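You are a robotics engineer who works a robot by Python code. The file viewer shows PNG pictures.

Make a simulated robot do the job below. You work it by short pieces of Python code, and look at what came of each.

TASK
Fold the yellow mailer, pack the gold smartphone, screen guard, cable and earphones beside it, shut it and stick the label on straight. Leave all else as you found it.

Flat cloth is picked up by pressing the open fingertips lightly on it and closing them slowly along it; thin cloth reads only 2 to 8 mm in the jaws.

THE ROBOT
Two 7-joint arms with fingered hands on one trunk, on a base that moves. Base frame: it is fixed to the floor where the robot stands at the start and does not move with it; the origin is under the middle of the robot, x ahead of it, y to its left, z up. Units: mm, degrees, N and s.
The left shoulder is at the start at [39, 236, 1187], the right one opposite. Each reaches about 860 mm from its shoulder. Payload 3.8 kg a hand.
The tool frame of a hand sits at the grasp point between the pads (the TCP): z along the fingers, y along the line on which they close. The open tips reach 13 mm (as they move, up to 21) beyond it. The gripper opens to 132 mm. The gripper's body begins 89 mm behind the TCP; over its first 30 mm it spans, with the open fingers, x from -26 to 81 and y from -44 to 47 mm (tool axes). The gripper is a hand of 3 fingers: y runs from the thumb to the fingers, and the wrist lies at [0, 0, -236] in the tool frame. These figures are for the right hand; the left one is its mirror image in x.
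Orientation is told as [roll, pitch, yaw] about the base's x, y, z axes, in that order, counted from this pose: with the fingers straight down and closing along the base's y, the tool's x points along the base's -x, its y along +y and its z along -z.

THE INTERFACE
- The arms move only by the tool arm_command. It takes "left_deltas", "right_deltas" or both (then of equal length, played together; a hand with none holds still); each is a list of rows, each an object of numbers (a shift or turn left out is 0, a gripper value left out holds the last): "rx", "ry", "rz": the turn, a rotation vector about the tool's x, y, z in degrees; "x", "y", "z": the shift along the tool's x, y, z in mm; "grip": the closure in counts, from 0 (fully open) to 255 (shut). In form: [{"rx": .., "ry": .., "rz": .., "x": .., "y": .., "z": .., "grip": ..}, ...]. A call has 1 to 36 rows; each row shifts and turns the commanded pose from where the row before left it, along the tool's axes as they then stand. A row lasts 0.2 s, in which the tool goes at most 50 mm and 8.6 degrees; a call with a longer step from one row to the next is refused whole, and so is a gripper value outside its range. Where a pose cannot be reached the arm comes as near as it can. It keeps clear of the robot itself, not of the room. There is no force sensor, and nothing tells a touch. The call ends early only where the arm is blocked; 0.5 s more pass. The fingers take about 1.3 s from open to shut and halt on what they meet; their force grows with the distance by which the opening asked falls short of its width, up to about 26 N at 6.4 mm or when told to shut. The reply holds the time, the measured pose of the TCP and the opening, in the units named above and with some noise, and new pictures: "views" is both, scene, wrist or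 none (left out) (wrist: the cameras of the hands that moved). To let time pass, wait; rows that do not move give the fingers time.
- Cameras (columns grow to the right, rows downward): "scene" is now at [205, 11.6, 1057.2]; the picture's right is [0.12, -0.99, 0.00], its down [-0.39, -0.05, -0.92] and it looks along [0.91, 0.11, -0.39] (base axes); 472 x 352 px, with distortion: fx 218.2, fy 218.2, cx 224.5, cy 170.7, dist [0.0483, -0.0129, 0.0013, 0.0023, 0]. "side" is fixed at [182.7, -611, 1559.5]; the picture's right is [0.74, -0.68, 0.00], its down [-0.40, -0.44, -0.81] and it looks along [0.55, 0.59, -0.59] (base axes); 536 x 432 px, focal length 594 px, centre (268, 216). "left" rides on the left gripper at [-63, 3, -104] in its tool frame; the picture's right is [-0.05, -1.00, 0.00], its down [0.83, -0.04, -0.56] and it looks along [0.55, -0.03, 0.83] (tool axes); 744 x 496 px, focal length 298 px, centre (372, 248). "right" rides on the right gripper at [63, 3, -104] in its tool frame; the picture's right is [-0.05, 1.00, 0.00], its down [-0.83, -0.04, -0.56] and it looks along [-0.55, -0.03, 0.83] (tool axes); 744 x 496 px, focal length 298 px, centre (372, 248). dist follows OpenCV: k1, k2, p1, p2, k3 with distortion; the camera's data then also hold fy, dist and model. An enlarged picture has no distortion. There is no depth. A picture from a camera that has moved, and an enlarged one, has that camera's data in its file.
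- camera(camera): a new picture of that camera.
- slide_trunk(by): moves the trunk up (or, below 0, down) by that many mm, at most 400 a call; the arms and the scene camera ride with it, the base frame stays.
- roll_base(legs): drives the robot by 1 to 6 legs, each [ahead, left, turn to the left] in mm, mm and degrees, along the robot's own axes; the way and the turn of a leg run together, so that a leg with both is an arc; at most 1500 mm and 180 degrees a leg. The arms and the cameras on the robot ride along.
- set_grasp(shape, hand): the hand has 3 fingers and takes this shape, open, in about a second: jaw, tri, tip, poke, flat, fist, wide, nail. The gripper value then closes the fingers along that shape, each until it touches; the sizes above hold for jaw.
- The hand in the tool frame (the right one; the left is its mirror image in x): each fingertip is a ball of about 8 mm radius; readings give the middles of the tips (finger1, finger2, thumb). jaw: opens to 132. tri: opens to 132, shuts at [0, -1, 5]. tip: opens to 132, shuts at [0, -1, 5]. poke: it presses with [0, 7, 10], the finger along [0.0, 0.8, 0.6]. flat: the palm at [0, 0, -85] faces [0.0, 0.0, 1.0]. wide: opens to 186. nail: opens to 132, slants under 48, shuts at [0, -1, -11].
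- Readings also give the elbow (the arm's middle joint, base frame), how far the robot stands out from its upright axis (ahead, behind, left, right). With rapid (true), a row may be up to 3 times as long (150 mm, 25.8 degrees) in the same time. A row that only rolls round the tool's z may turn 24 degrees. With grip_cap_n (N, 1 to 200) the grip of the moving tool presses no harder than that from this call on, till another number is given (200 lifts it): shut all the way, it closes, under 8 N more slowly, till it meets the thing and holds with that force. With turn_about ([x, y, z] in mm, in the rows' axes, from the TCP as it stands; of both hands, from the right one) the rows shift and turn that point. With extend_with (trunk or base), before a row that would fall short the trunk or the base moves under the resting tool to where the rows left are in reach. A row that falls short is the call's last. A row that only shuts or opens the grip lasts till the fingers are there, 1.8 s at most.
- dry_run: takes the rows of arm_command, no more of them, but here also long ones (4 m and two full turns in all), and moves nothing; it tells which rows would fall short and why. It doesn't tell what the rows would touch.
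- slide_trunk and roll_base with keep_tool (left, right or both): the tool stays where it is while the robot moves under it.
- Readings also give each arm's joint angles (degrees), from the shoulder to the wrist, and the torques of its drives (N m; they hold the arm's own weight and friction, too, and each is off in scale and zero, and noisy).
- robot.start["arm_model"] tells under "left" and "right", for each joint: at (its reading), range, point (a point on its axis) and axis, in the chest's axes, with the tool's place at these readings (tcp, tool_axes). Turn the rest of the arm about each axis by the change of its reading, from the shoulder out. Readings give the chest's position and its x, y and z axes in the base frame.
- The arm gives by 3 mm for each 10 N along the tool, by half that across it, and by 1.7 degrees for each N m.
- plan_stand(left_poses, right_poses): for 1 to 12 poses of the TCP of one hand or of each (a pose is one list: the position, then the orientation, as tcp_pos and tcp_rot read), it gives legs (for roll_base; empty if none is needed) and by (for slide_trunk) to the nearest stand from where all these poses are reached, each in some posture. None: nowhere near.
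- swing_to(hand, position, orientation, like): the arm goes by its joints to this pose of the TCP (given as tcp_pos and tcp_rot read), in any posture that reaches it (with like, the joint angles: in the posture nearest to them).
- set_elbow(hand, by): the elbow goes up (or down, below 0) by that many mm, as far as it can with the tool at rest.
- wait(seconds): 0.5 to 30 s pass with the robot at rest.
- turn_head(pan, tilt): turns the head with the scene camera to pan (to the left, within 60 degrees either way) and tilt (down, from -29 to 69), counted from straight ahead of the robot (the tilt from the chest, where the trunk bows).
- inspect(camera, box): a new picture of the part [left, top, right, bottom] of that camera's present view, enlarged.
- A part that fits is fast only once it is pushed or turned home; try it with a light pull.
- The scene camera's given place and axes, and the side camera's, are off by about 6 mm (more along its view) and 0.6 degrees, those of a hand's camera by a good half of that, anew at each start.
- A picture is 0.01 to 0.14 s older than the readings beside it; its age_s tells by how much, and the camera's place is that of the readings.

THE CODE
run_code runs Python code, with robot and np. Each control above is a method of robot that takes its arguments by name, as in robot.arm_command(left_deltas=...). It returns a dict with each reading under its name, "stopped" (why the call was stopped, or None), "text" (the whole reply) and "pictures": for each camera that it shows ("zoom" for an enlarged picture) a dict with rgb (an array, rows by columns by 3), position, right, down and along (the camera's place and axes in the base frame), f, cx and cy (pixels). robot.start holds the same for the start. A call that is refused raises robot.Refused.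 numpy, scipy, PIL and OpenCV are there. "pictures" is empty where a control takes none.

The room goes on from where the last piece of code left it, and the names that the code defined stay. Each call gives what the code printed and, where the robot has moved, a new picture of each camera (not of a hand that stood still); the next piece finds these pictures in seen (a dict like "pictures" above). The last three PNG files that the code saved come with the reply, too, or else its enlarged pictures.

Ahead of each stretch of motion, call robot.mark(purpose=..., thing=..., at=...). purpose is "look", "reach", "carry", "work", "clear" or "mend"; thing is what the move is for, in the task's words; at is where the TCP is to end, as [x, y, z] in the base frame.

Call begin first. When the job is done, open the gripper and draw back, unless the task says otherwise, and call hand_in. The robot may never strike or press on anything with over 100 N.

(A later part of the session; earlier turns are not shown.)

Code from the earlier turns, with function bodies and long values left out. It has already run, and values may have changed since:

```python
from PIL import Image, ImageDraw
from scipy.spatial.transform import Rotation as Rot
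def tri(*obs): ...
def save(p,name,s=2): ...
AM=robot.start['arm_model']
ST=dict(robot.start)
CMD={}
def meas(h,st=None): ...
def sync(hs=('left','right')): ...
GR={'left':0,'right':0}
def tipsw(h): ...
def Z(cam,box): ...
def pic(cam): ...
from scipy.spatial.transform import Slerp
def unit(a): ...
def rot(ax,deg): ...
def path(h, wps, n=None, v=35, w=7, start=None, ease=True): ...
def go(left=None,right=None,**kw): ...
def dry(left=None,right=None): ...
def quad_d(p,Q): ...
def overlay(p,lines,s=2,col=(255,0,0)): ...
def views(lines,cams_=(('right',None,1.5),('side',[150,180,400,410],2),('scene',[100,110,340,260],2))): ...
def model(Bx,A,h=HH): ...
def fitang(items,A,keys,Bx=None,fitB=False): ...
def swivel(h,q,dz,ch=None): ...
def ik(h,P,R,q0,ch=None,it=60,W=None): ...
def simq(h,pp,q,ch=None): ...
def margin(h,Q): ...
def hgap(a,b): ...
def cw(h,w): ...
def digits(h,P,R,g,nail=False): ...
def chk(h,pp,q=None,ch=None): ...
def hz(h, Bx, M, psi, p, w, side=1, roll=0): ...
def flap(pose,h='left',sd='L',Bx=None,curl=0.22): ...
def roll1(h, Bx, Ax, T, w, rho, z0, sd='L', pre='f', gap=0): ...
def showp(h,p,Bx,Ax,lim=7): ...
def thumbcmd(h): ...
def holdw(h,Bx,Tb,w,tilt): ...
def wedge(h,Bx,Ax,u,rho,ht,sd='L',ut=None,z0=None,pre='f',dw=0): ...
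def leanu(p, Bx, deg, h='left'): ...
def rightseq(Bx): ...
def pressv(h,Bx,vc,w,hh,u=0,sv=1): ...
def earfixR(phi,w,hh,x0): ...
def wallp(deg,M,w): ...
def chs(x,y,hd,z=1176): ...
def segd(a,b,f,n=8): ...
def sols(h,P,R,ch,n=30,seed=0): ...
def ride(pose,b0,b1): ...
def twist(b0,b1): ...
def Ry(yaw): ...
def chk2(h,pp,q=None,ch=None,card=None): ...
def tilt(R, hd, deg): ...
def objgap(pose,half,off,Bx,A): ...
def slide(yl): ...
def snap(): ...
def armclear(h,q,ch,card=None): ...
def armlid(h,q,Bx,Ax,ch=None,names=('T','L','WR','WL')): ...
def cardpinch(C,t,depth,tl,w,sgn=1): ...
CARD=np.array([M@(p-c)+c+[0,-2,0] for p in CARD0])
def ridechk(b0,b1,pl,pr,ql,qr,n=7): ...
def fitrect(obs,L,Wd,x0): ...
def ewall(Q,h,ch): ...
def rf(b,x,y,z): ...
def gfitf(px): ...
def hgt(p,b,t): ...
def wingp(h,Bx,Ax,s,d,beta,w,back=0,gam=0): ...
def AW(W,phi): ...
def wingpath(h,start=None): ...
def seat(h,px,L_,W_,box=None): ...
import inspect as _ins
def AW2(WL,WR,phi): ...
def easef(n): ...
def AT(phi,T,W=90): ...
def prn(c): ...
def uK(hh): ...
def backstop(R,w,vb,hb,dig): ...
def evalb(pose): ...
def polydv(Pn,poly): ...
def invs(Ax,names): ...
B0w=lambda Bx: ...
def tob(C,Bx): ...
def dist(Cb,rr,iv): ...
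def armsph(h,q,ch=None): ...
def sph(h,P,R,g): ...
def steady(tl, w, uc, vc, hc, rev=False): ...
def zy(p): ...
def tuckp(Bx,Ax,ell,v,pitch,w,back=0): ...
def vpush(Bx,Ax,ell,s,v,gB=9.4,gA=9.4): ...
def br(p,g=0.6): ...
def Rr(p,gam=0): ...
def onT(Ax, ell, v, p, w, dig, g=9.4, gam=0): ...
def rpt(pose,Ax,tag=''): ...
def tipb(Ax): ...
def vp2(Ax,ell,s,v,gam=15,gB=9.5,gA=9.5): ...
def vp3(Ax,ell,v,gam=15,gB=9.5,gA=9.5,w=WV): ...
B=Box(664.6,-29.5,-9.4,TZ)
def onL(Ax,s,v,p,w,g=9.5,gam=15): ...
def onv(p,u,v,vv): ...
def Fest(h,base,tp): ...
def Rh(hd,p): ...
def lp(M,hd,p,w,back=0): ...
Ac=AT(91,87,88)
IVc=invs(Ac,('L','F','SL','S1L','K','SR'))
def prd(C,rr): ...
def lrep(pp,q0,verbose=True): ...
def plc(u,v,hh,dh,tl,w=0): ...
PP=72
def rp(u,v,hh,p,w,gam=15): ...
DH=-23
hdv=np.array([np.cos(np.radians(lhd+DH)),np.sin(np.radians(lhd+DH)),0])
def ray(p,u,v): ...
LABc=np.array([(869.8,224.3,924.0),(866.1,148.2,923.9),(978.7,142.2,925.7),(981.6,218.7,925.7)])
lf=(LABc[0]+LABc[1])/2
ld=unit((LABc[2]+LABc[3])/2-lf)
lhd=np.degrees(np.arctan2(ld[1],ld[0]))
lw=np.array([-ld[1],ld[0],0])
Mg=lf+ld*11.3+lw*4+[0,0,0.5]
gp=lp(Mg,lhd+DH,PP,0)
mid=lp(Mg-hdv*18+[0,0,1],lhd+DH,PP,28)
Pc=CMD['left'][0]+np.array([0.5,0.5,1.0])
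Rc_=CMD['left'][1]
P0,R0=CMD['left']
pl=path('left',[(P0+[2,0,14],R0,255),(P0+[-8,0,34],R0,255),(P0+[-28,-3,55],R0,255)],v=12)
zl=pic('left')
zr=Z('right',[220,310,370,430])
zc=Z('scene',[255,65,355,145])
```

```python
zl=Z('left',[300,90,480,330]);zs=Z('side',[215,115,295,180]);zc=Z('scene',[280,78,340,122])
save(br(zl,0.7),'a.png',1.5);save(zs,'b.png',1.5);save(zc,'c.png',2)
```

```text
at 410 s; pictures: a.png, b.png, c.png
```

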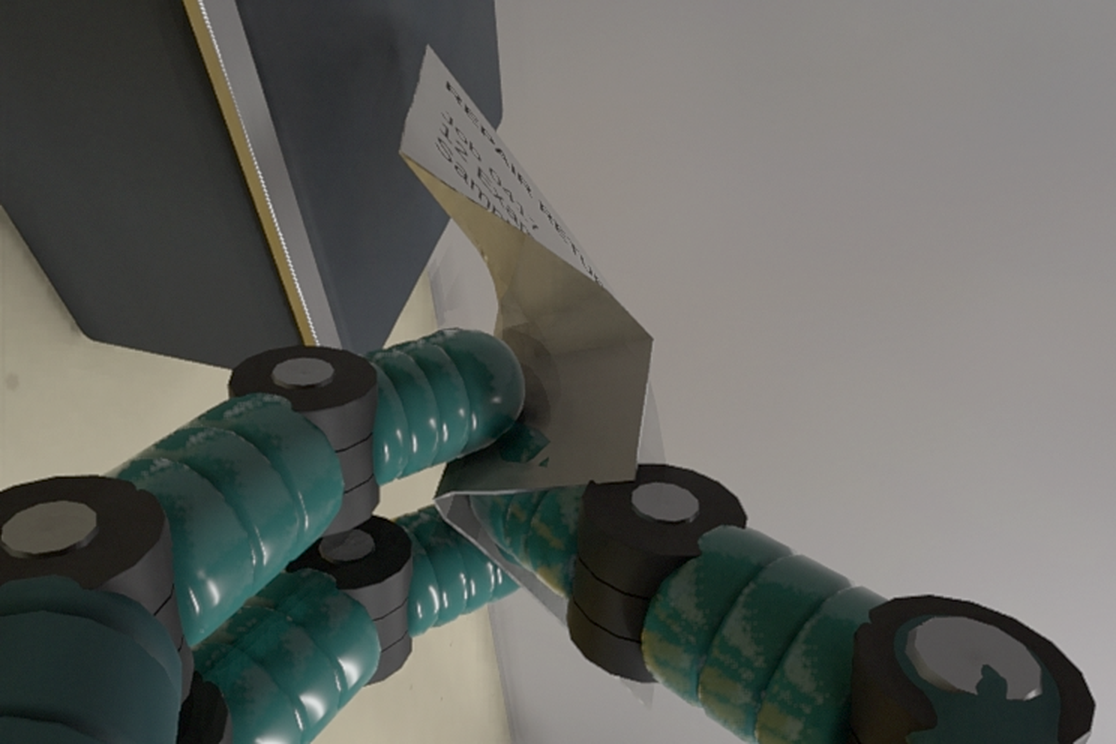

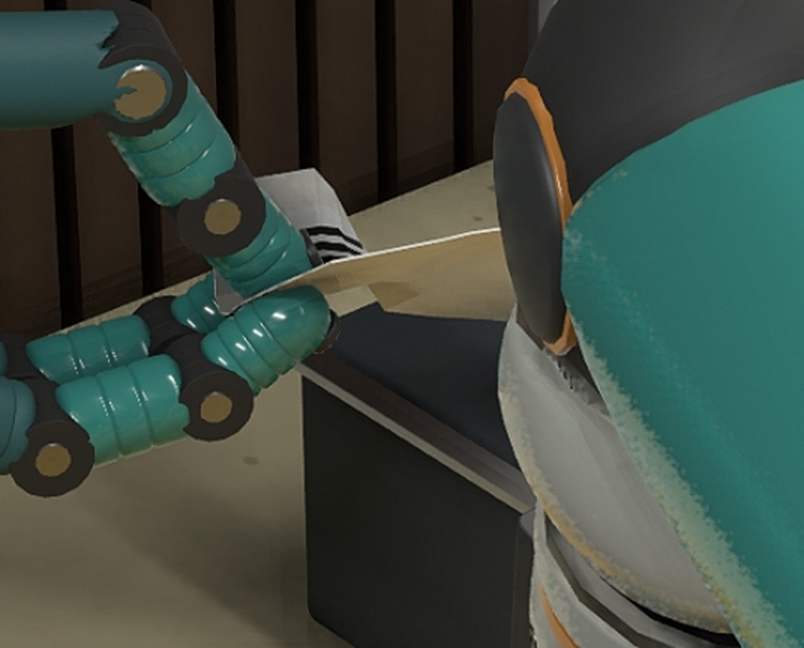

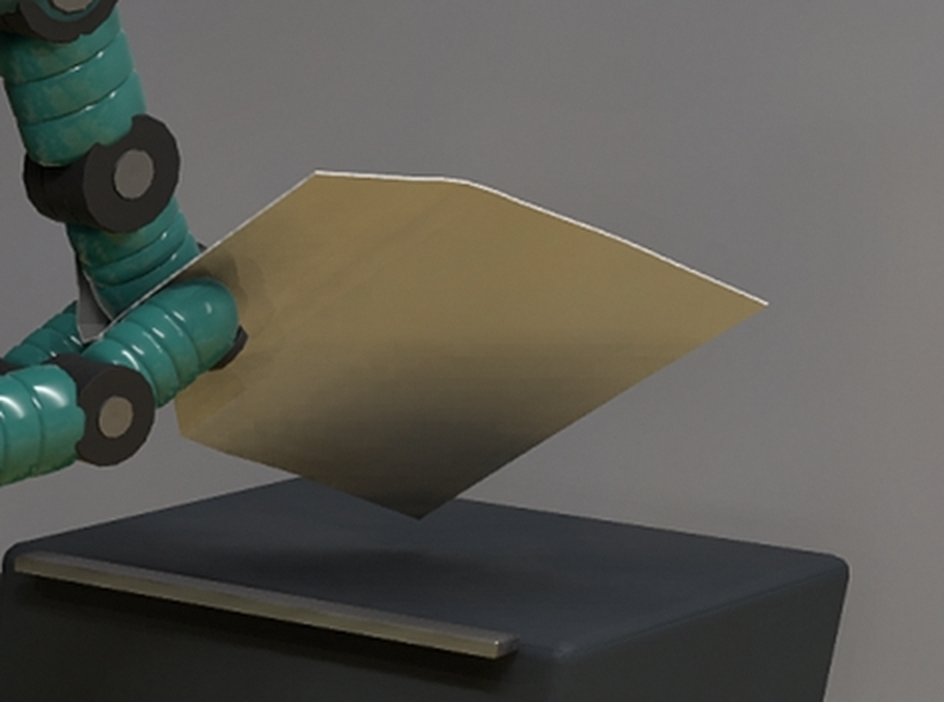

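```python
s=1.5
FLf=tri((zl,428/s,45/s),(zc,419/2,519/2));L2=tri((zl,400/s,151/s),(zc,180/2,433/2));L1=tri((zl,652/s,339/s),(zs,315/s,168/s))
NR=tri((zl,651/s,706/s),(zc,316/2,172/2));R1=tri((zc,465/2,181/2),(zs,465/s,232/s));VB=tri((zl,437/s,499/s),(zc,82/2,341/2))
for n_,v_ in (('farL',FLf),('L2',L2),('L1',L1),('nearR',NR),('R1',R1),('Vbottom',VB)): print(n_,np.round(v_[0],1),v_[1])
o1,d1=ray(zl,428/s,45/s);_,d2=ray(zl,602/s,285/s);nrm=np.cross(d1,d2);o3,d3=ray(zc,768/2,303/2)
FRf=o3+d3*((o1-o3)@nrm)/(d3@nrm);print('farR',np.round(FRf,1),np.linalg.norm(FRf-FLf[0]),np.linalg.norm(FLf[0]-L2[0]),np.linalg.norm(FRf-R1[0]),np.linalg.norm(NR[0]-R1[0]),np.linalg.norm(L1[0]-L2[0]))
print(np.round(tipsw('left'),1))
```

```text
farL [945.9 180.1 931.7] [0.9, 0.9]
L2 [889.9 201.7 951.8] [1.2, 1.2]
L1 [867.3 197.4 994. ] [0.5, 0.5]
nearR [ 834.9  152.9 1004.2] [1.1, 1.1]
R1 [ 859.1  141.2 1004.1] [1.9, 1.9]
Vbottom [839.3 193.8 974.3] [0.8, 0.8]
farR [934.6 117.8 978.9] 79.00425209516415 63.33795350722738 82.96991546912167 26.85420412299198 48.058882632761
[[854.8 197.6 973.3]
 [844.7 175.  977.9]
 [848.9 186.8 984.9]]
at 410 s; pictures: none, as the robot has not moved
```

```python
Pm,Rm_=meas('left')
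e1=unit(FRf-R1[0]);e2=unit(FLf[0]-FRf);n_=unit(np.cross(e1,e2))
# split the misfit between both edges
m_=unit(e1+e2);k_=np.cross(n_,m_);e1=unit(m_-k_);e2=unit(m_+k_)
RL=np.stack([e1,e2,n_],1);Mf=(FLf[0]+FRf)/2
RLh=Rm_.T@RL;Mfh=Rm_.T@(Mf-Pm);print(np.round(RLh,2),np.round(Mfh,1))
def labpose(u,v,hh,tl,yaw=0,roll=0):
    Rl_=B.R@rot([0,0,1],yaw)@rot([0,1,0],tl)@rot([1,0,0],roll);R=Rl_@RLh.T
    return (B.w([u,v,hh])-R@Mfh,R,255)
for tl in (16,20,25,30):
    ps_=labpose(56,-20,72,tl);z=ps_[1][:,2]
    C,rr,nm=sph('left',*ps_);D=dist(tob(C,B),rr,IVc).min(0)
    print(tl,np.round(B.b(ps_[0])),'heading',round(np.degrees(np.arctan2(z[1],z[0]))),'down',round(np.degrees(np.arcsin(-z[2]))),'gap',round(D.min()),nm[D.argmin()])
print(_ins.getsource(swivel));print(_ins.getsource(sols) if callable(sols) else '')
ps_=labpose(56,-20,72,22)
rng=np.random.default_rng(1);lo,hi=np.array(AM['left']['range']).T;S_=[]
for i in range(120):
    q,e,ea,el=ik('left',ps_[0],ps_[1],rng.uniform(lo+20,hi-20))
    if e<1 and ea<1: S_.append((np.round(el).tolist(),np.round(q).tolist(),margin('left',np.array([q])),ewall([q],'left',None)))
for s_ in sorted(S_,key=lambda s:s[0][2])[::2]: print(s_)
```

```text
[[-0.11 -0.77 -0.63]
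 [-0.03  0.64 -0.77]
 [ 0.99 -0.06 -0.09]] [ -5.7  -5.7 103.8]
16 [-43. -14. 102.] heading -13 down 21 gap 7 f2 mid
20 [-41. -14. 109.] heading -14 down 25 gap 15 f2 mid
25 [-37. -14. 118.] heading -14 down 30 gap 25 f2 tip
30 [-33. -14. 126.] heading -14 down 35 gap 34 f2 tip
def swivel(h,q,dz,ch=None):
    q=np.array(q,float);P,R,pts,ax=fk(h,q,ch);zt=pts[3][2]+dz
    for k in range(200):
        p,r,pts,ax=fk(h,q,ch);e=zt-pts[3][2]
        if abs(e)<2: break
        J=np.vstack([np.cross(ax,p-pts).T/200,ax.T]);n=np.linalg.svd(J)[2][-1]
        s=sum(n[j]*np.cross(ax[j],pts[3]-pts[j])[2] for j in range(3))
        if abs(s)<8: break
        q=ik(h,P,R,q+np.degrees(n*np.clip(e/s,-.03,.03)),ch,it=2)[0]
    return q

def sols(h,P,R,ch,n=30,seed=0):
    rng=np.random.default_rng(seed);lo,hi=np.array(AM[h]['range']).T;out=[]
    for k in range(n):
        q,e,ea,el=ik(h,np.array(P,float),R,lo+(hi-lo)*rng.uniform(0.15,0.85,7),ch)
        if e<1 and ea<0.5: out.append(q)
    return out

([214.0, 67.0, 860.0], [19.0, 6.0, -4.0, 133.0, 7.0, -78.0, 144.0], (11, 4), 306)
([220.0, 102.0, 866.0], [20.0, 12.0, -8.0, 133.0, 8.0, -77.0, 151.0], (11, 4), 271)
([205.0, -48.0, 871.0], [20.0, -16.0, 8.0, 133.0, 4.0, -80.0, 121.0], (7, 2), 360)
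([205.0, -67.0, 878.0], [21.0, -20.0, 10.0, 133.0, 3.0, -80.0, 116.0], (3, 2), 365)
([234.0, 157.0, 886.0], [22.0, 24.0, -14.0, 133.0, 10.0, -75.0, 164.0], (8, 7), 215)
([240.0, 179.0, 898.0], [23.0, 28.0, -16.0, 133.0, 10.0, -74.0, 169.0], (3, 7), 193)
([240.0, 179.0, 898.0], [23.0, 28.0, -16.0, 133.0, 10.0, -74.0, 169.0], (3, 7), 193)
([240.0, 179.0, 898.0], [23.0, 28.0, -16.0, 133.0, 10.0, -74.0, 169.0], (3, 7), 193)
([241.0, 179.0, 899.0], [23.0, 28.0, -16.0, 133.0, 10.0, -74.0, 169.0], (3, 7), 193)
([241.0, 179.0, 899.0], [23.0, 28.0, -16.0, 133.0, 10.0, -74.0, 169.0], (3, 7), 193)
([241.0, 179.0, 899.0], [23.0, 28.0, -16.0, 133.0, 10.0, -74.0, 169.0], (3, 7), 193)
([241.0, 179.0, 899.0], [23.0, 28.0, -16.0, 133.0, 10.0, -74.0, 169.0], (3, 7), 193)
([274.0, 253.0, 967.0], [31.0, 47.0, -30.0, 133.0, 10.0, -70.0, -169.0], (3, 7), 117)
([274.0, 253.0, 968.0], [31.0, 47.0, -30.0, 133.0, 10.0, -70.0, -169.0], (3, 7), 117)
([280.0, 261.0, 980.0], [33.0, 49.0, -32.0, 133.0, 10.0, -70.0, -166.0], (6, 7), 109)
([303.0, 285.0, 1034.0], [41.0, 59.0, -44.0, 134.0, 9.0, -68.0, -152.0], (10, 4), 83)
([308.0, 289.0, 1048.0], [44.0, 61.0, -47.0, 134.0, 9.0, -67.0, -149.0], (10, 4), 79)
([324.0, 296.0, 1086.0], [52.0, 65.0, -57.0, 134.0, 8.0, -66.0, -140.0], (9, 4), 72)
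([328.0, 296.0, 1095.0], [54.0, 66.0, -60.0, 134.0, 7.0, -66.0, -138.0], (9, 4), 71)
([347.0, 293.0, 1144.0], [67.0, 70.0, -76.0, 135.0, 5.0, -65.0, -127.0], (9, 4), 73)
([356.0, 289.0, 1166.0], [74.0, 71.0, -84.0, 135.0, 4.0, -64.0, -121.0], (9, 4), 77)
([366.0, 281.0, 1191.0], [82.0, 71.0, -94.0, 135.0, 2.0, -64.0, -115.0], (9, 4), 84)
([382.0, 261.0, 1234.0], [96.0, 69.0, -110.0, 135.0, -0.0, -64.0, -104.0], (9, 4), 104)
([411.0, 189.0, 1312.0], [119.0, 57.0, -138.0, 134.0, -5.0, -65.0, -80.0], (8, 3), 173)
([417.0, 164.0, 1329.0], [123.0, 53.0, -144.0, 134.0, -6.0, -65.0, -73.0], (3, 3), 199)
at 410 s; pictures: none, as the robot has not moved
```

```python
LP=np.array([Rm_.T@(x-Pm) for x in (FLf[0],FRf,NR[0],L1[0],L2[0],R1[0],(FRf+R1[0])/2,Mf)])
def labclear(pose):
    X=LP@pose[1].T+pose[0];Xb=tob(X,B)
    C,rr,nm=sph('right',*CMD['right'],GR['right'])
    return round(prd(X,0*X[:,0])),round(dist(Xb,0*X[:,0],IVc).min()),round((np.linalg.norm(X[:,None]-C[None],axis=2)-rr).min()),hgap(pose,(*CMD['right'],GR['right']))
q0=np.array(ST['left_joint angles'])
for tl in (31,35):
    hov=labpose(56,-20,86,tl)
    Rs=Slerp([0,1],Rot.from_matrix([CMD['left'][1],labpose(56,-20,86,tl+5)[1]]))
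    wps=[(np.array([795,160,1012.]),Rs(0.35).as_matrix(),255),(np.array([725,95,1030.]),Rs(0.8).as_matrix(),255),(labpose(58,10,108,tl+4)[0],Rs(1).as_matrix(),255),hov]
    pc=path('left',wps,v=26,w=5)
    low=[labpose(56,-20,72,tl)];low.append((B.w([-43,-14,103]),labpose(56,-20,72,tl)[1],255))
    lrep(pc+low,q0,False);Q,E,em=simq('left',pc+low,q0);print('   q5',np.round(Q[:,4]).tolist(),'q6',np.round(Q[:,5]).tolist(),'q7',np.round(Q[-1,6]))
    print([labclear(p_) for p_ in pc]);print([ewall([q],'left',None) for q in Q])
    dry(left=pc+low)
```

```text
err 0.1 margin (6, 5) min [ 12  81  63 142  42 268] q [  56.   65.  -56.  133. -158.   68.   35.]
   q5 [-71.0, -76.0, -82.0, -89.0, -98.0, -107.0, -113.0, -118.0, -123.0, -126.0, -129.0, -132.0, -134.0, -137.0, -144.0, -150.0, -153.0, -158.0] q6 [30.0, 28.0, 26.0, 26.0, 28.0, 32.0, 37.0, 43.0, 47.0, 51.0, 56.0, 61.0, 65.0, 68.0, 69.0, 70.0, 69.0, 68.0] q7 35.0
[(8, 134, 279, 274), (14, 129, 266, 265), (21, 123, 251, 255), (26, 117, 234, 240), (38, 108, 214, 223), (54, 98, 191, 204), (72, 89, 167, 181), (89, 74, 142, 156), (109, 62, 118, 133), (131, 50, 94, 111), (153, 43, 71, 91), (173, 39, 51, 75), (190, 36, 33, 63), (203, 33, 19, 49), (212, 24, 17, 35), (219, 14, 23, 24)]
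[70, 63, 59, 52, 46, 43, 42, 43, 43, 45, 48, 53, 60, 66, 71, 77, 77, 75]
every row is in reach
left fingertips at the last pose, as now bent (base frame): [[627.0, -25.0, 952.0], [614.0, -44.0, 943.0], [620.0, -39.0, 955.0]]
err 0.1 margin (12, 4) min [ 12  81  62 145  44 275] q [  60.   66.  -58.  131. -151.   69.   34.]
   q5 [-71.0, -75.0, -81.0, -87.0, -95.0, -102.0, -108.0, -113.0, -117.0, -120.0, -123.0, -125.0, -127.0, -130.0, -136.0, -142.0, -145.0, -151.0] q6 [30.0, 29.0, 28.0, 28.0, 30.0, 34.0, 39.0, 45.0, 49.0, 53.0, 58.0, 62.0, 66.0, 69.0, 70.0, 70.0, 69.0, 69.0] q7 34.0
[(7, 135, 280, 275), (13, 129, 268, 267), (18, 124, 253, 257), (23, 118, 237, 243), (35, 108, 217, 226), (52, 97, 194, 206), (70, 86, 170, 185), (88, 69, 145, 159), (108, 59, 120, 135), (130, 46, 96, 112), (152, 40, 73, 90), (173, 37, 52, 72), (190, 35, 34, 58), (203, 33, 19, 49), (212, 24, 13, 34), (219, 14, 17, 22)]
[70, 63, 59, 54, 48, 45, 44, 46, 46, 48, 52, 58, 65, 71, 75, 80, 80, 77]
every row is in reach
left fingertips at the last pose, as now bent (base frame): [[627.0, -25.0, 951.0], [614.0, -44.0, 943.0], [620.0, -39.0, 954.0]]
at 410 s; pictures: scene, side
```

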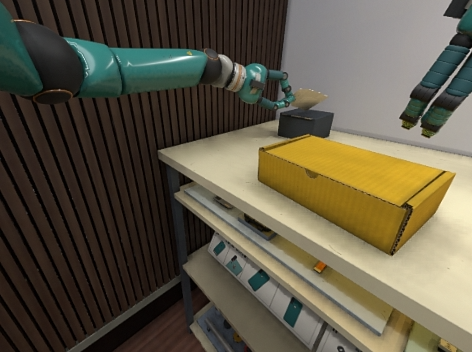

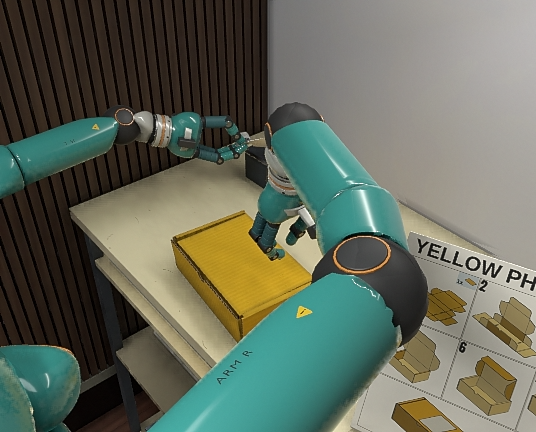

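```python
def rpress(u,v,hh,dh=43,p=22,w=6):
    # mid point of the two finger tips at (u,v,hh)
    R=Rh(B.yaw+dh,p);gr=cw('right',w);tp=[d[3] for d in digits('right',np.zeros(3),R,gr)]
    return (B.w([u,v,hh])-(tp[0]+tp[1])/2,R,gr)
TL=34
hov=labpose(56,-20,86,TL);lowp=(B.w([-43,-14,103]),hov[1],255)
qr=np.array(ST['right_joint angles'])
for dh,p in ((43,22),(60,22),(75,24),(30,22)):
    for nm_,ps_ in (('wait',rpress(45,-100,135,dh,p)),('press',rpress(40,-20,82,dh,p)),('near',rpress(-48,-20,82,dh,p))):
        q,e,ea,el=ik('right',ps_[0],ps_[1],qr);C,rr,nm=sph('right',*ps_)
        X=LP@hov[1].T+hov[0]
        print(dh,p,nm_,round(e),np.round(q).tolist(),margin('right',np.array([q])),'card',round(min(quad_d(c_,CARD)-r_ for c_,r_ in zip(C,rr))),round(armclear('right',q,None)),'hands',hgap(hov,ps_),hgap(lowp,ps_),'label',round((np.linalg.norm(X[:,None]-C[None],axis=2)-rr).min()))
```

```text
43 22 wait 0 [107.0, 28.0, -85.0, 72.0, 90.0, -65.0, -145.0] (26, 7) card 68 143 hands 56 83 label 34
43 22 press 0 [105.0, 10.0, -86.0, 50.0, 90.0, -62.0, -150.0] (22, 7) card 152 151 hands 8 24 label -4
43 22 near 0 [108.0, 16.0, -90.0, 75.0, 84.0, -61.0, -127.0] (38, 2) card 181 190 hands -30 -13 label 13
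60 22 wait 0 [104.0, 29.0, -81.0, 69.0, 94.0, -65.0, -168.0] (4, 7) card 71 126 hands 66 88 label 36
60 22 press 2 [103.0, 12.0, -83.0, 51.0, 92.0, -61.0, -169.0] (3, 7) card 153 135 hands 9 36 label 0
60 22 near 0 [105.0, 18.0, -86.0, 75.0, 87.0, -59.0, -149.0] (23, 7) card 180 177 hands -32 -16 label 18
75 24 wait 43 [96.0, 36.0, -71.0, 77.0, 85.0, -66.0, -169.0] (3, 7) card 78 107 hands 78 89 label 37
75 24 press 44 [103.0, 22.0, -88.0, 61.0, 93.0, -52.0, -169.0] (3, 7) card 131 110 hands 13 37 label -4
75 24 near 0 [102.0, 20.0, -83.0, 75.0, 90.0, -58.0, -168.0] (3, 7) card 183 161 hands -34 -12 label 11
30 22 wait 0 [109.0, 26.0, -87.0, 72.0, 88.0, -66.0, -130.0] (42, 7) card 73 155 hands 51 74 label 34
30 22 press 0 [107.0, 8.0, -89.0, 49.0, 88.0, -64.0, -135.0] (30, 2) card 153 166 hands -3 15 label 4
30 22 near 0 [111.0, 13.0, -92.0, 74.0, 83.0, -64.0, -113.0] (36, 2) card 188 200 hands -41 -19 label 7
at 410 s; pictures: none, as the robot has not moved
```

```python
hov=labpose(56,-20,90,TL)
Rs=Slerp([0,1],Rot.from_matrix([CMD['left'][1],labpose(56,-20,86,TL+4)[1]]))
wps=[(np.array([797,162,1016.]),Rs(0.33).as_matrix(),255),(np.array([725,95,1033.]),Rs(0.8).as_matrix(),255),(labpose(58,10,110,TL+4)[0],Rs(1).as_matrix(),255),hov]
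pc=path('left',wps,v=24,w=5)
pr=path('right',[rpress(45,-100,135)],n=9)
d_=dry(left=pc,right=pr)
if 'every row is in reach' in d_['text']:
    robot.mark(purpose='carry',thing='label',at=[float(a) for a in hov[0]])
    r=go(left=pc,right=pr)
    def labline():
        P_,R_=meas('left');X=LP@R_.T+P_;return [[X[3],X[4],X[0],X[1],X[5],X[2]]]
    tgt=[[B.w([a,b,71.5]) for a,b in ((56,18),(56,-58),(-56,-58),(-56,18),(56,18))]]
    o=views(labline()+tgt,(('left',None,1.3),('right',None,1.3),('side',[190,170,330,310],2)))
```

```text
every row is in reach
left fingertips at the last pose, as now bent (base frame): [[640.0, -27.0, 998.0], [627.0, -46.0, 990.0], [634.0, -42.0, 1001.0]]
right fingertips at the last pose, as now bent (base frame): [[697.0, -146.0, 984.0], [684.0, -126.0, 984.0], [713.0, -122.0, 996.0]]
left tcp [ 632.1  -39.5 1000.2] rpy [-44.3, -27.6, 50.8] err [-1.4 -0.9  0.6] rot err [0.2 0.  0.2] w 1.8
   tips [[-11.8, 4.6, 2.9], [11.4, 3.4, 2.9], [-0.1, -3.6, 1.2]] q [64.5, 66.6, -53.1, 131.2, -143.3, 71.7, 31.5] elbow [355.2, 288.7, 1133.6] tq [11.29, 7.28, 7.56, 1.14, -0.76, -0.25, 0.12]
right tcp [ 698.6 -130.2  993.6] rpy [-21.8, -0.1, 123.5] err [-1.5  0.3  0.1] rot err [-0.   0.2 -0.1] w 7.5
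   tips [[12.0, 12.4, 5.0], [-11.8, 12.2, 5.0], [-0.5, -11.6, 4.1]] q [106.9, 28.1, -84.2, 71.6, 89.7, -65.3, -145.5] elbow [475.0, -433.4, 1240.9] tq [17.1, 5.2, 6.43, -1.85, -0.18, 0.2, 0.11]
at 414 s; pictures: scene, right, left, side, a.png, b.png, c.png
```

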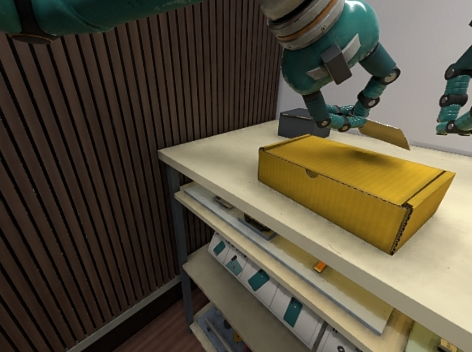

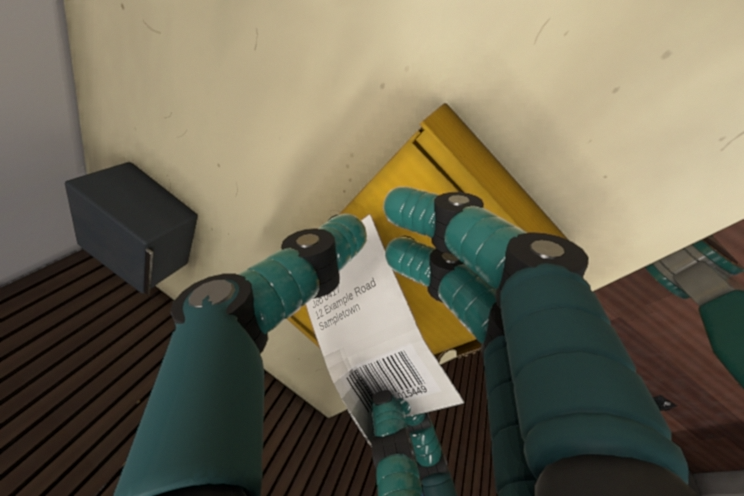

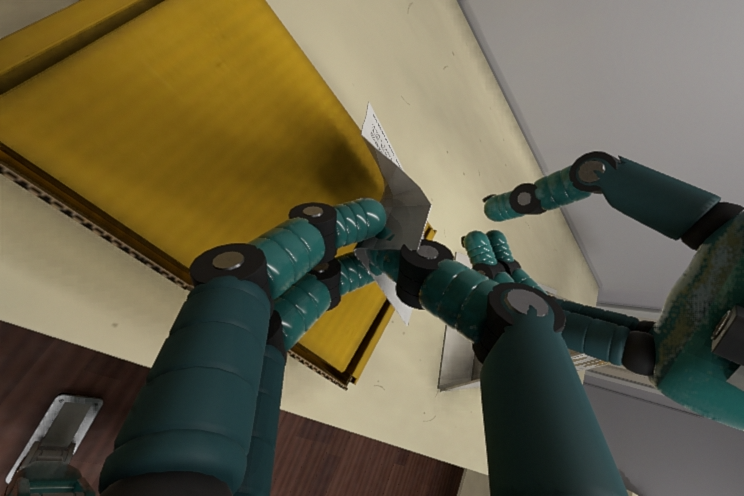

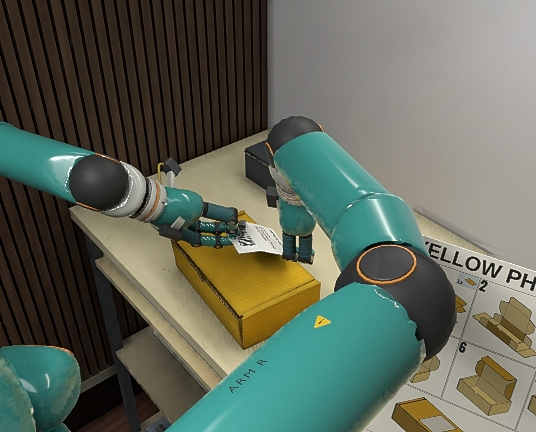

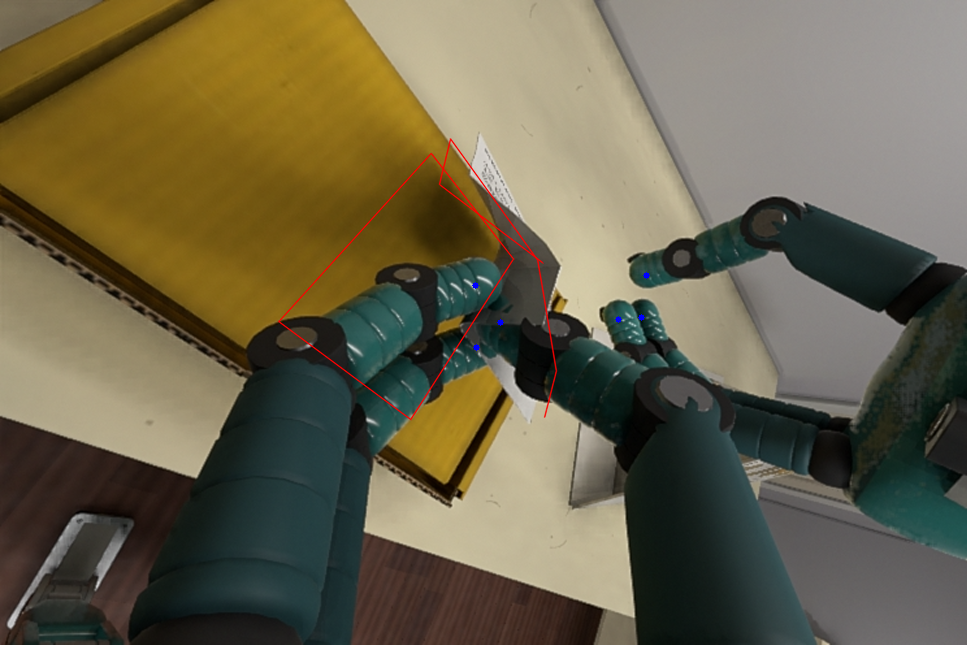

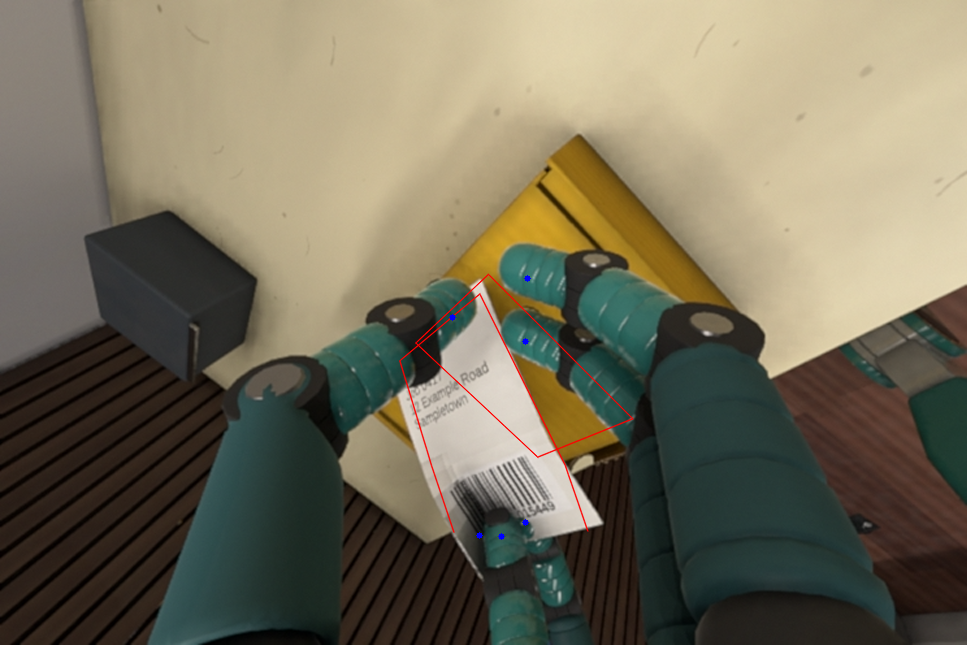

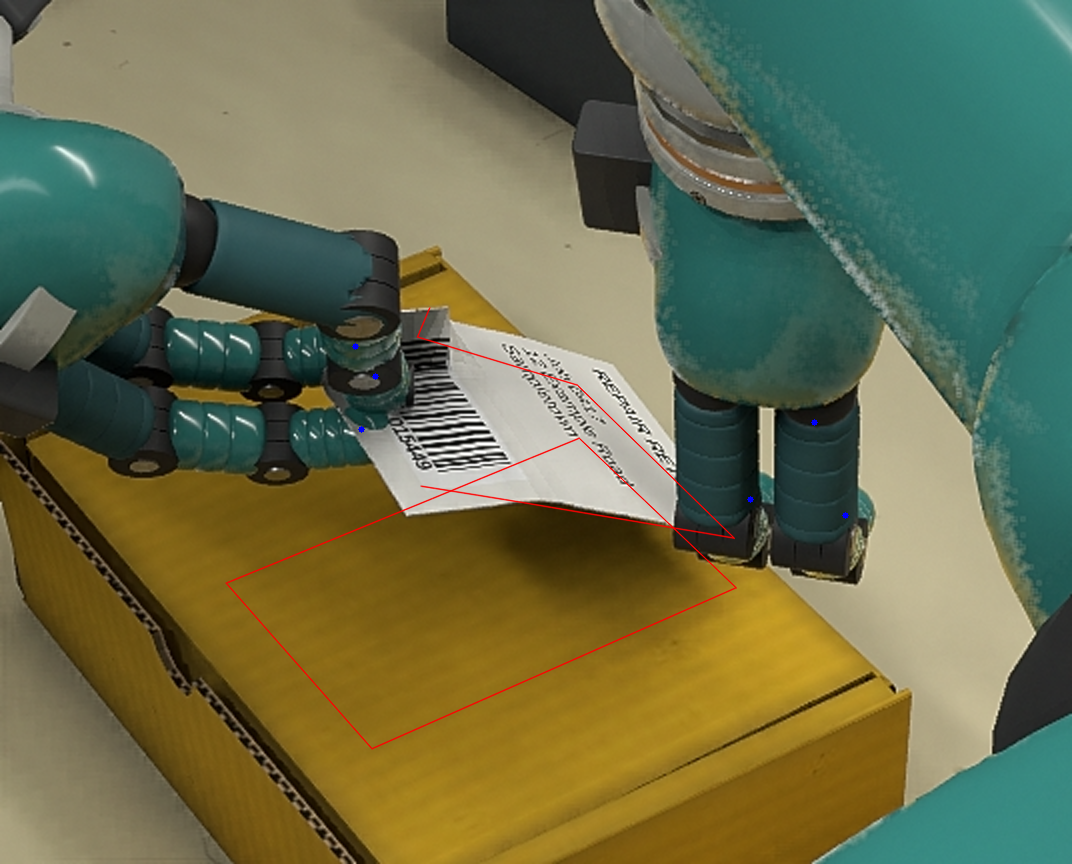

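```python
zl=Z('left',[300,85,480,335]);zs=Z('side',[220,205,305,275]);zc=Z('scene',[335,100,425,168]);zr=Z('right',[270,195,480,440])
save(br(zl,0.8),'a.png',1.5);save(zr,'b.png',1.5);save(zc,'c.png',2)
```

```text
at 414 s; pictures: a.png, b.png, c.png
```

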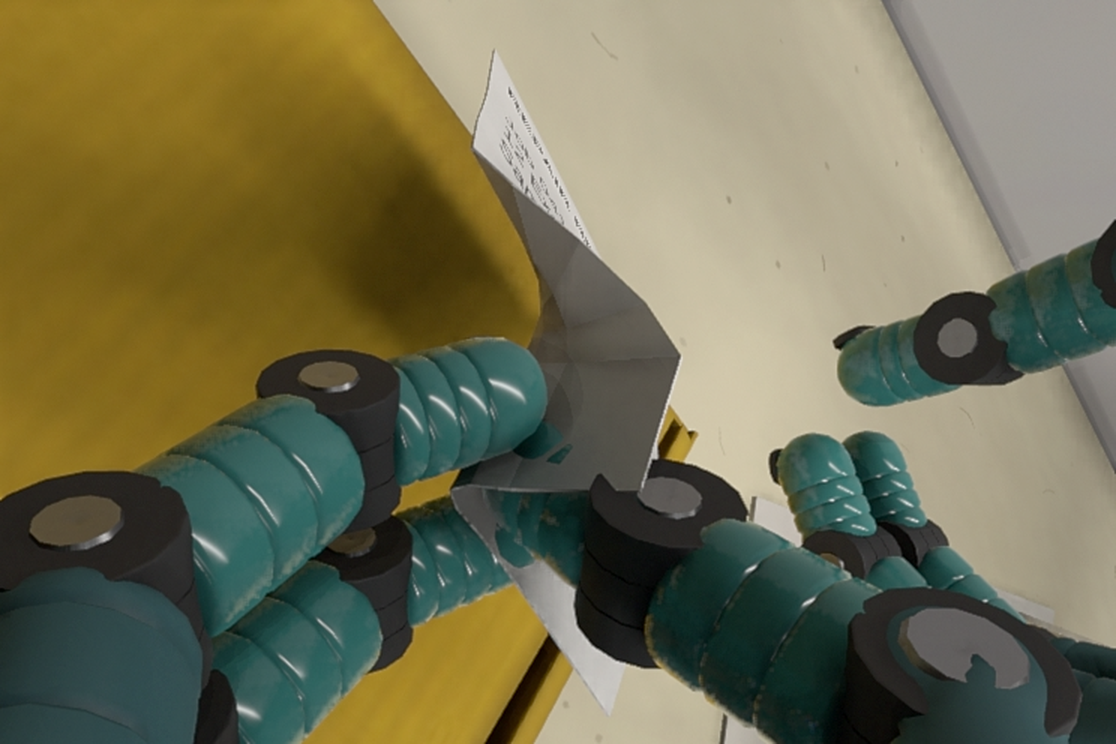

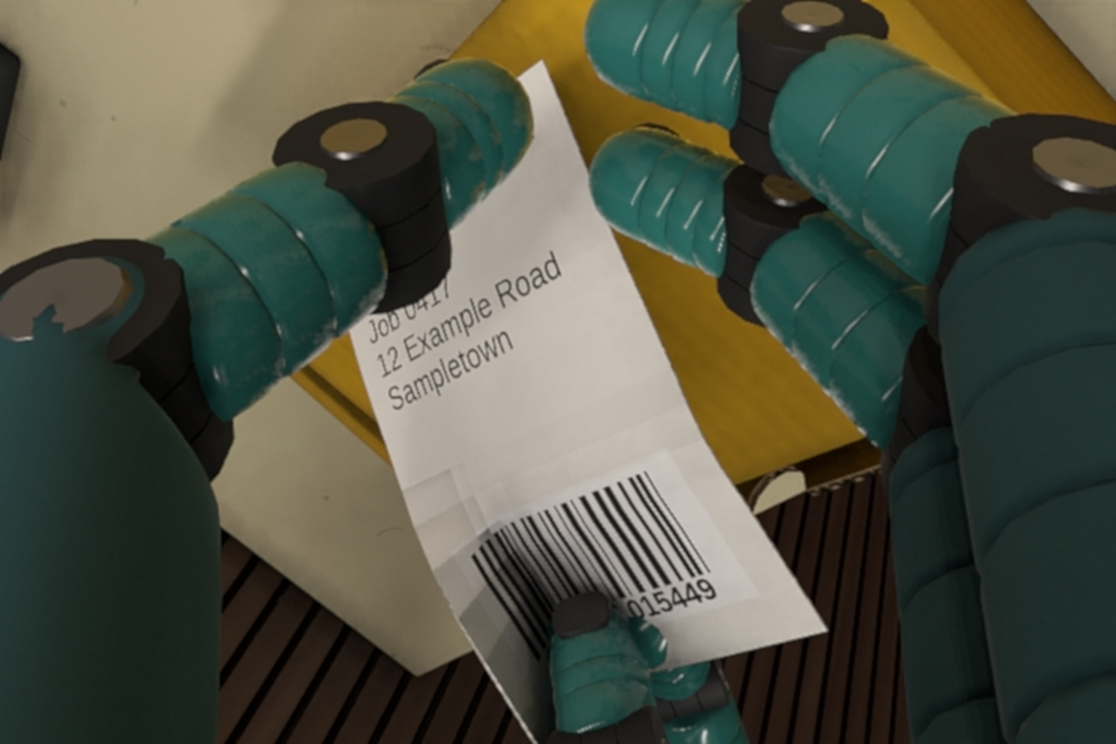

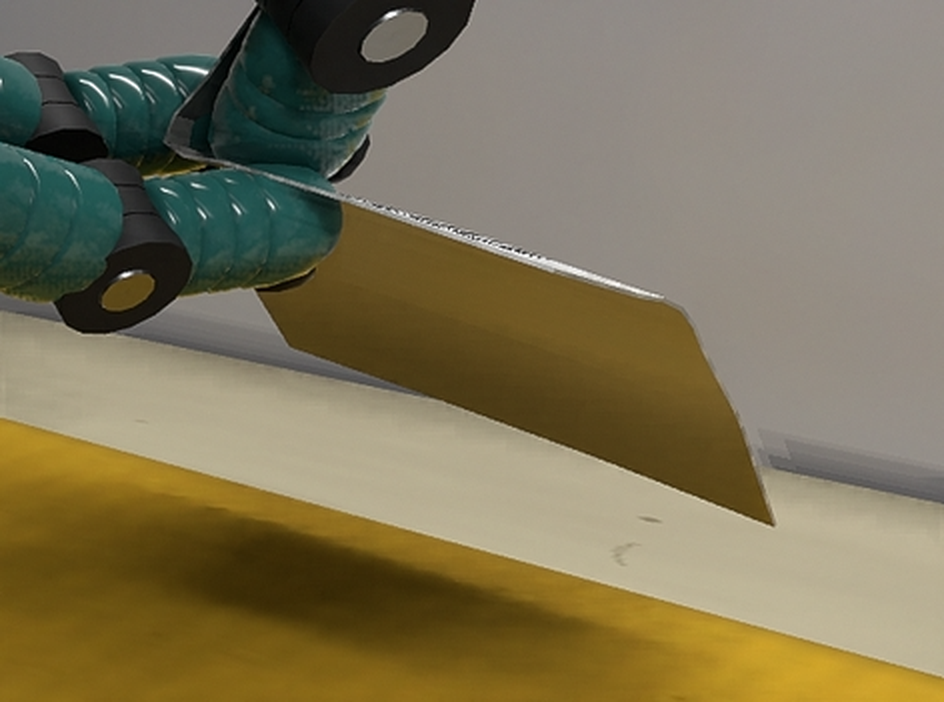

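```python
zs2=Z('side',[160,200,330,355]);zc2=Z('scene',[245,110,465,265])
save(zs,'a.png',2);Image.fromarray(overlay(zs2,model(B,Ac,0),2)).save('b.png');save(zs2,'c.png',2)
```

```text
at 414 s; pictures: a.png, b.png, c.png
```

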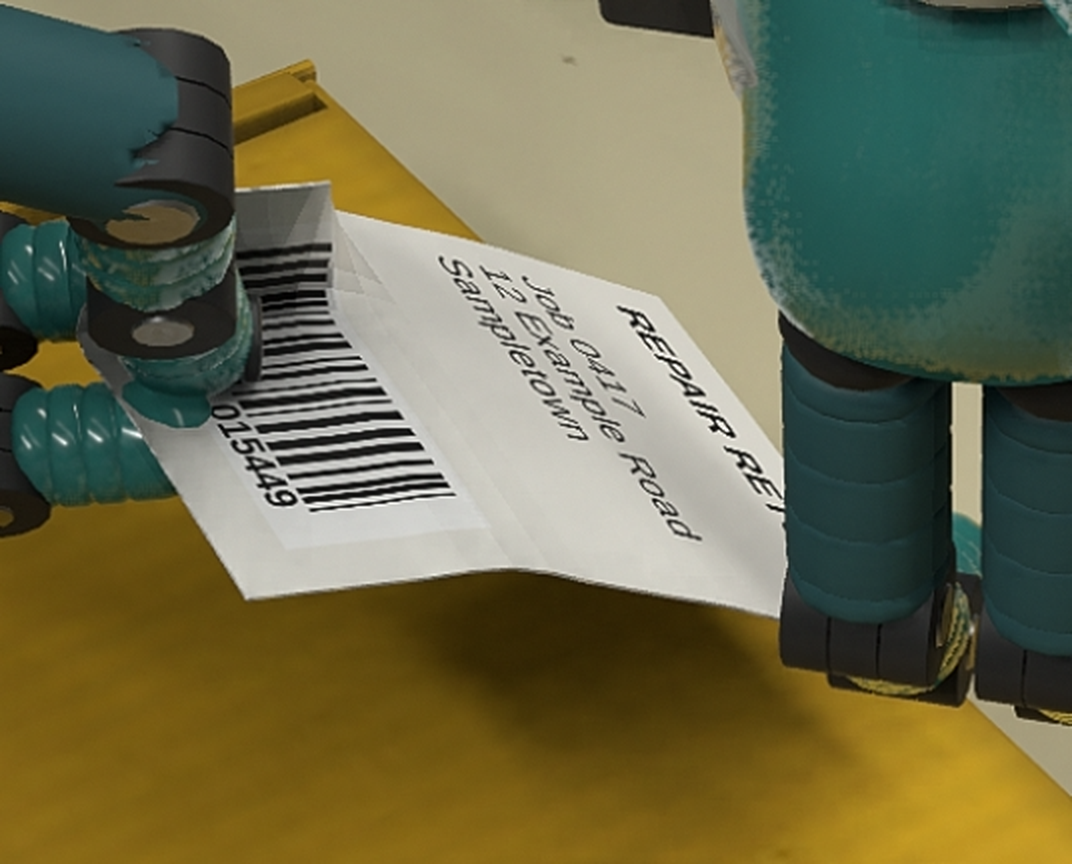

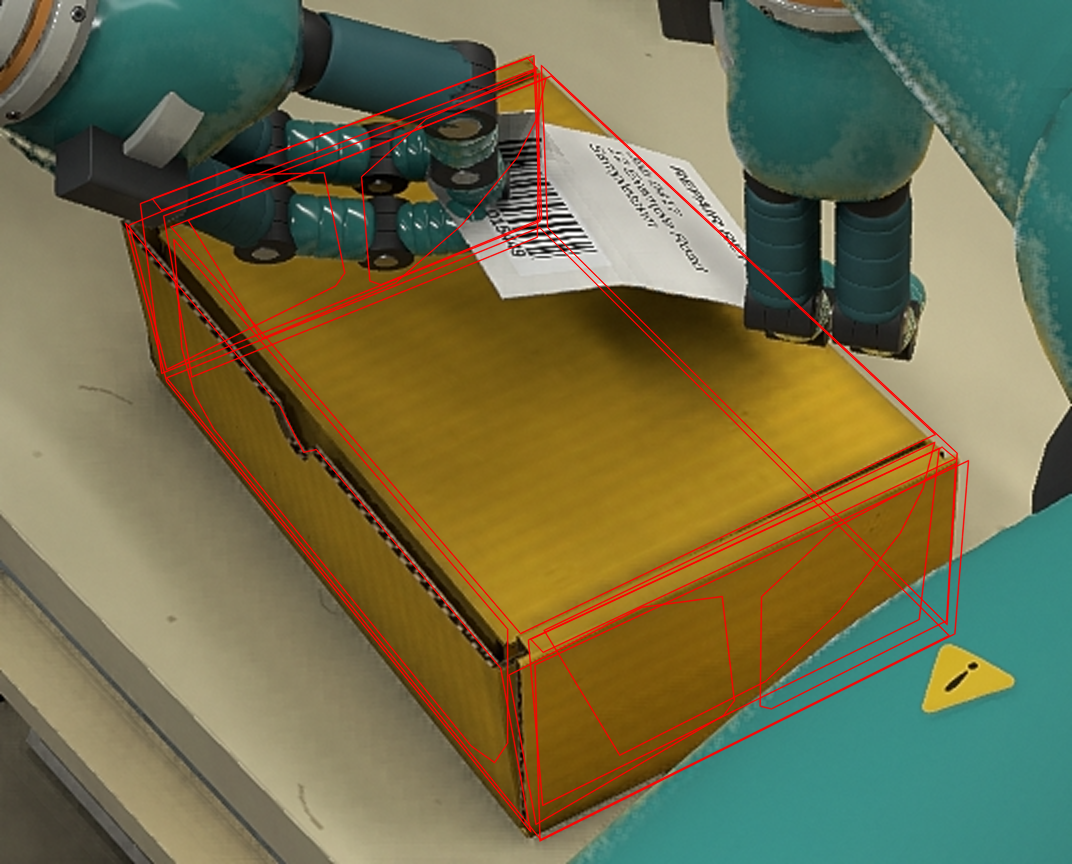

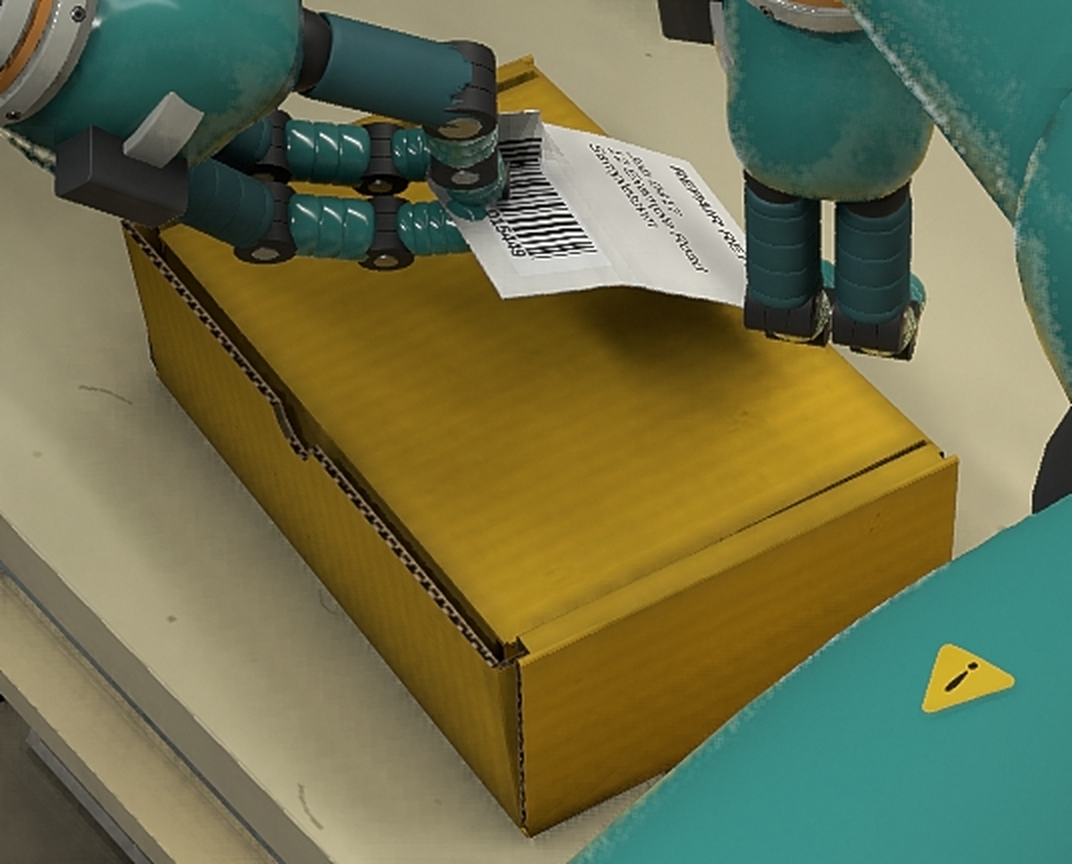

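```python
pR=o['right'];pL=o['left']
it=[(zs2,527/2,836/2,('SR',-72,-116,-1)),(zs2,520/2,659/2,('SR',-72,-185.7,0)),(zs2,959/2,457/2,('SR',72,-185.7,0)),(zs2,532/2,57/2,('SL',72,185.7,0)),(zs2,152/2,360/2,('SL',-72,116,-1)),(zs2,124/2,224/2,('F',-140,113,0)),(zs2,497/2,664/2,('F',-140,-113,0)),(zs2,922/2,441/2,('L',139.8,-104.5,0))]
A2,B2=fitang(it,Ac,['K','F'],fitB=True)
s=1.5
fl_=tri((zl,494/s,49/s),(zs,329,148),(zc,291/2,173));fr_=tri((zr,542/s,60/s),(zc,775/2,525/2));nr_=tri((zl,609/s,714/s),(zr,826/s,630/s),(zs,247/2,300));rb_=tri((zr,690/s,410/s),(zs,525/2,284),(zc,675/2,151))
fl2=tri((zs,329,148),(zc,291/2,173))
for n_,v_ in (('farL',fl_),('farL side+scene',fl2),('farR',fr_),('nearR',nr_),('bendR',rb_)): print(n_,np.round(B2.b(v_[0]),1),v_[1])
# far right from the side camera: crossing of the far edge and the right edge
def lx(a,b,c,d):
    a,b,c,d=[np.r_[x,1.] for x in (a,b,c,d)];x=np.cross(np.cross(a,b),np.cross(c,d));return x[:2]/x[2]
x=lx((658,296),(785,457),(600,583),(778,617))/2;print(x*2)
fr2=tri((zs,*x),(zc,775/2,525/2));fr3=tri((zs,*x),(zc,775/2,525/2),(zr,542/s,60/s))
print('farR side+scene',np.round(B2.b(fr2[0]),1),fr2[1],np.round(B2.b(fr3[0]),1),fr3[1])
for a,b in ((fl_[0],fr_[0]),(fl2[0],fr2[0]),(fl_[0],fr3[0])):
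    d=B2.R.T@(a-b);print('len',round(np.linalg.norm(d),1),'skew',round(np.degrees(np.arctan2(-d[0],d[1])),1),'roll',round(np.degrees(np.arcsin(d[2]/np.linalg.norm(d))),1))
d=B2.R.T@(fr3[0]-rb_[0]);print('right edge',np.round(d,1),np.degrees(np.arctan2(d[1],d[0])),np.degrees(np.arcsin(-d[2]/np.linalg.norm(d))))
print(np.round([B2.b(t) for t in tipsw('left')],1))
save(zc2,'a.png',2)
```

```text
{'K': np.float64(92.2), 'F': np.float64(85.1), 'x': np.float64(663.8), 'y': np.float64(-27.0), 'yaw': np.float64(-9.8)} [ 0.8  1.1  0.6  0.7 -0.1  0.8 -0.5 -1.1  1.1  2.3  0.1 -2.1 -1.3 -0.5
 -0.6 -1.3]
farL [65.3 10.4 98.8] [0.9, 1.0, 1.0]
farL side+scene [63.3  8.6 99.9] [0.0, 0.0]
farR [ 59.8 -66.4  90.4] [1.0, 1.0]
nearR [-41.3 -61.5 142.4] [1.3, 0.9, 0.6]
bendR [ -1.5 -63.2 131.4] [2.8, 1.7, 2.8]
[934.8433032 646.9588332]
farR side+scene [ 58.  -65.8  91.8] [0.4, 0.4] [ 59.2 -65.9  90.8] [1.4, 0.5, 1.8]
len 77.5 skew -4.1 roll 6.2
len 75.0 skew -4.1 roll 6.2
len 77.0 skew -4.6 roll 6.0
right edge [ 60.7  -2.7 -40.6] -2.5397598433843243 33.726896444875244
[[-23.8  -5.9 151. ]
 [-33.4 -24.6 141. ]
 [-26.4 -20.  151.7]]
at 414 s; pictures: a.png
```

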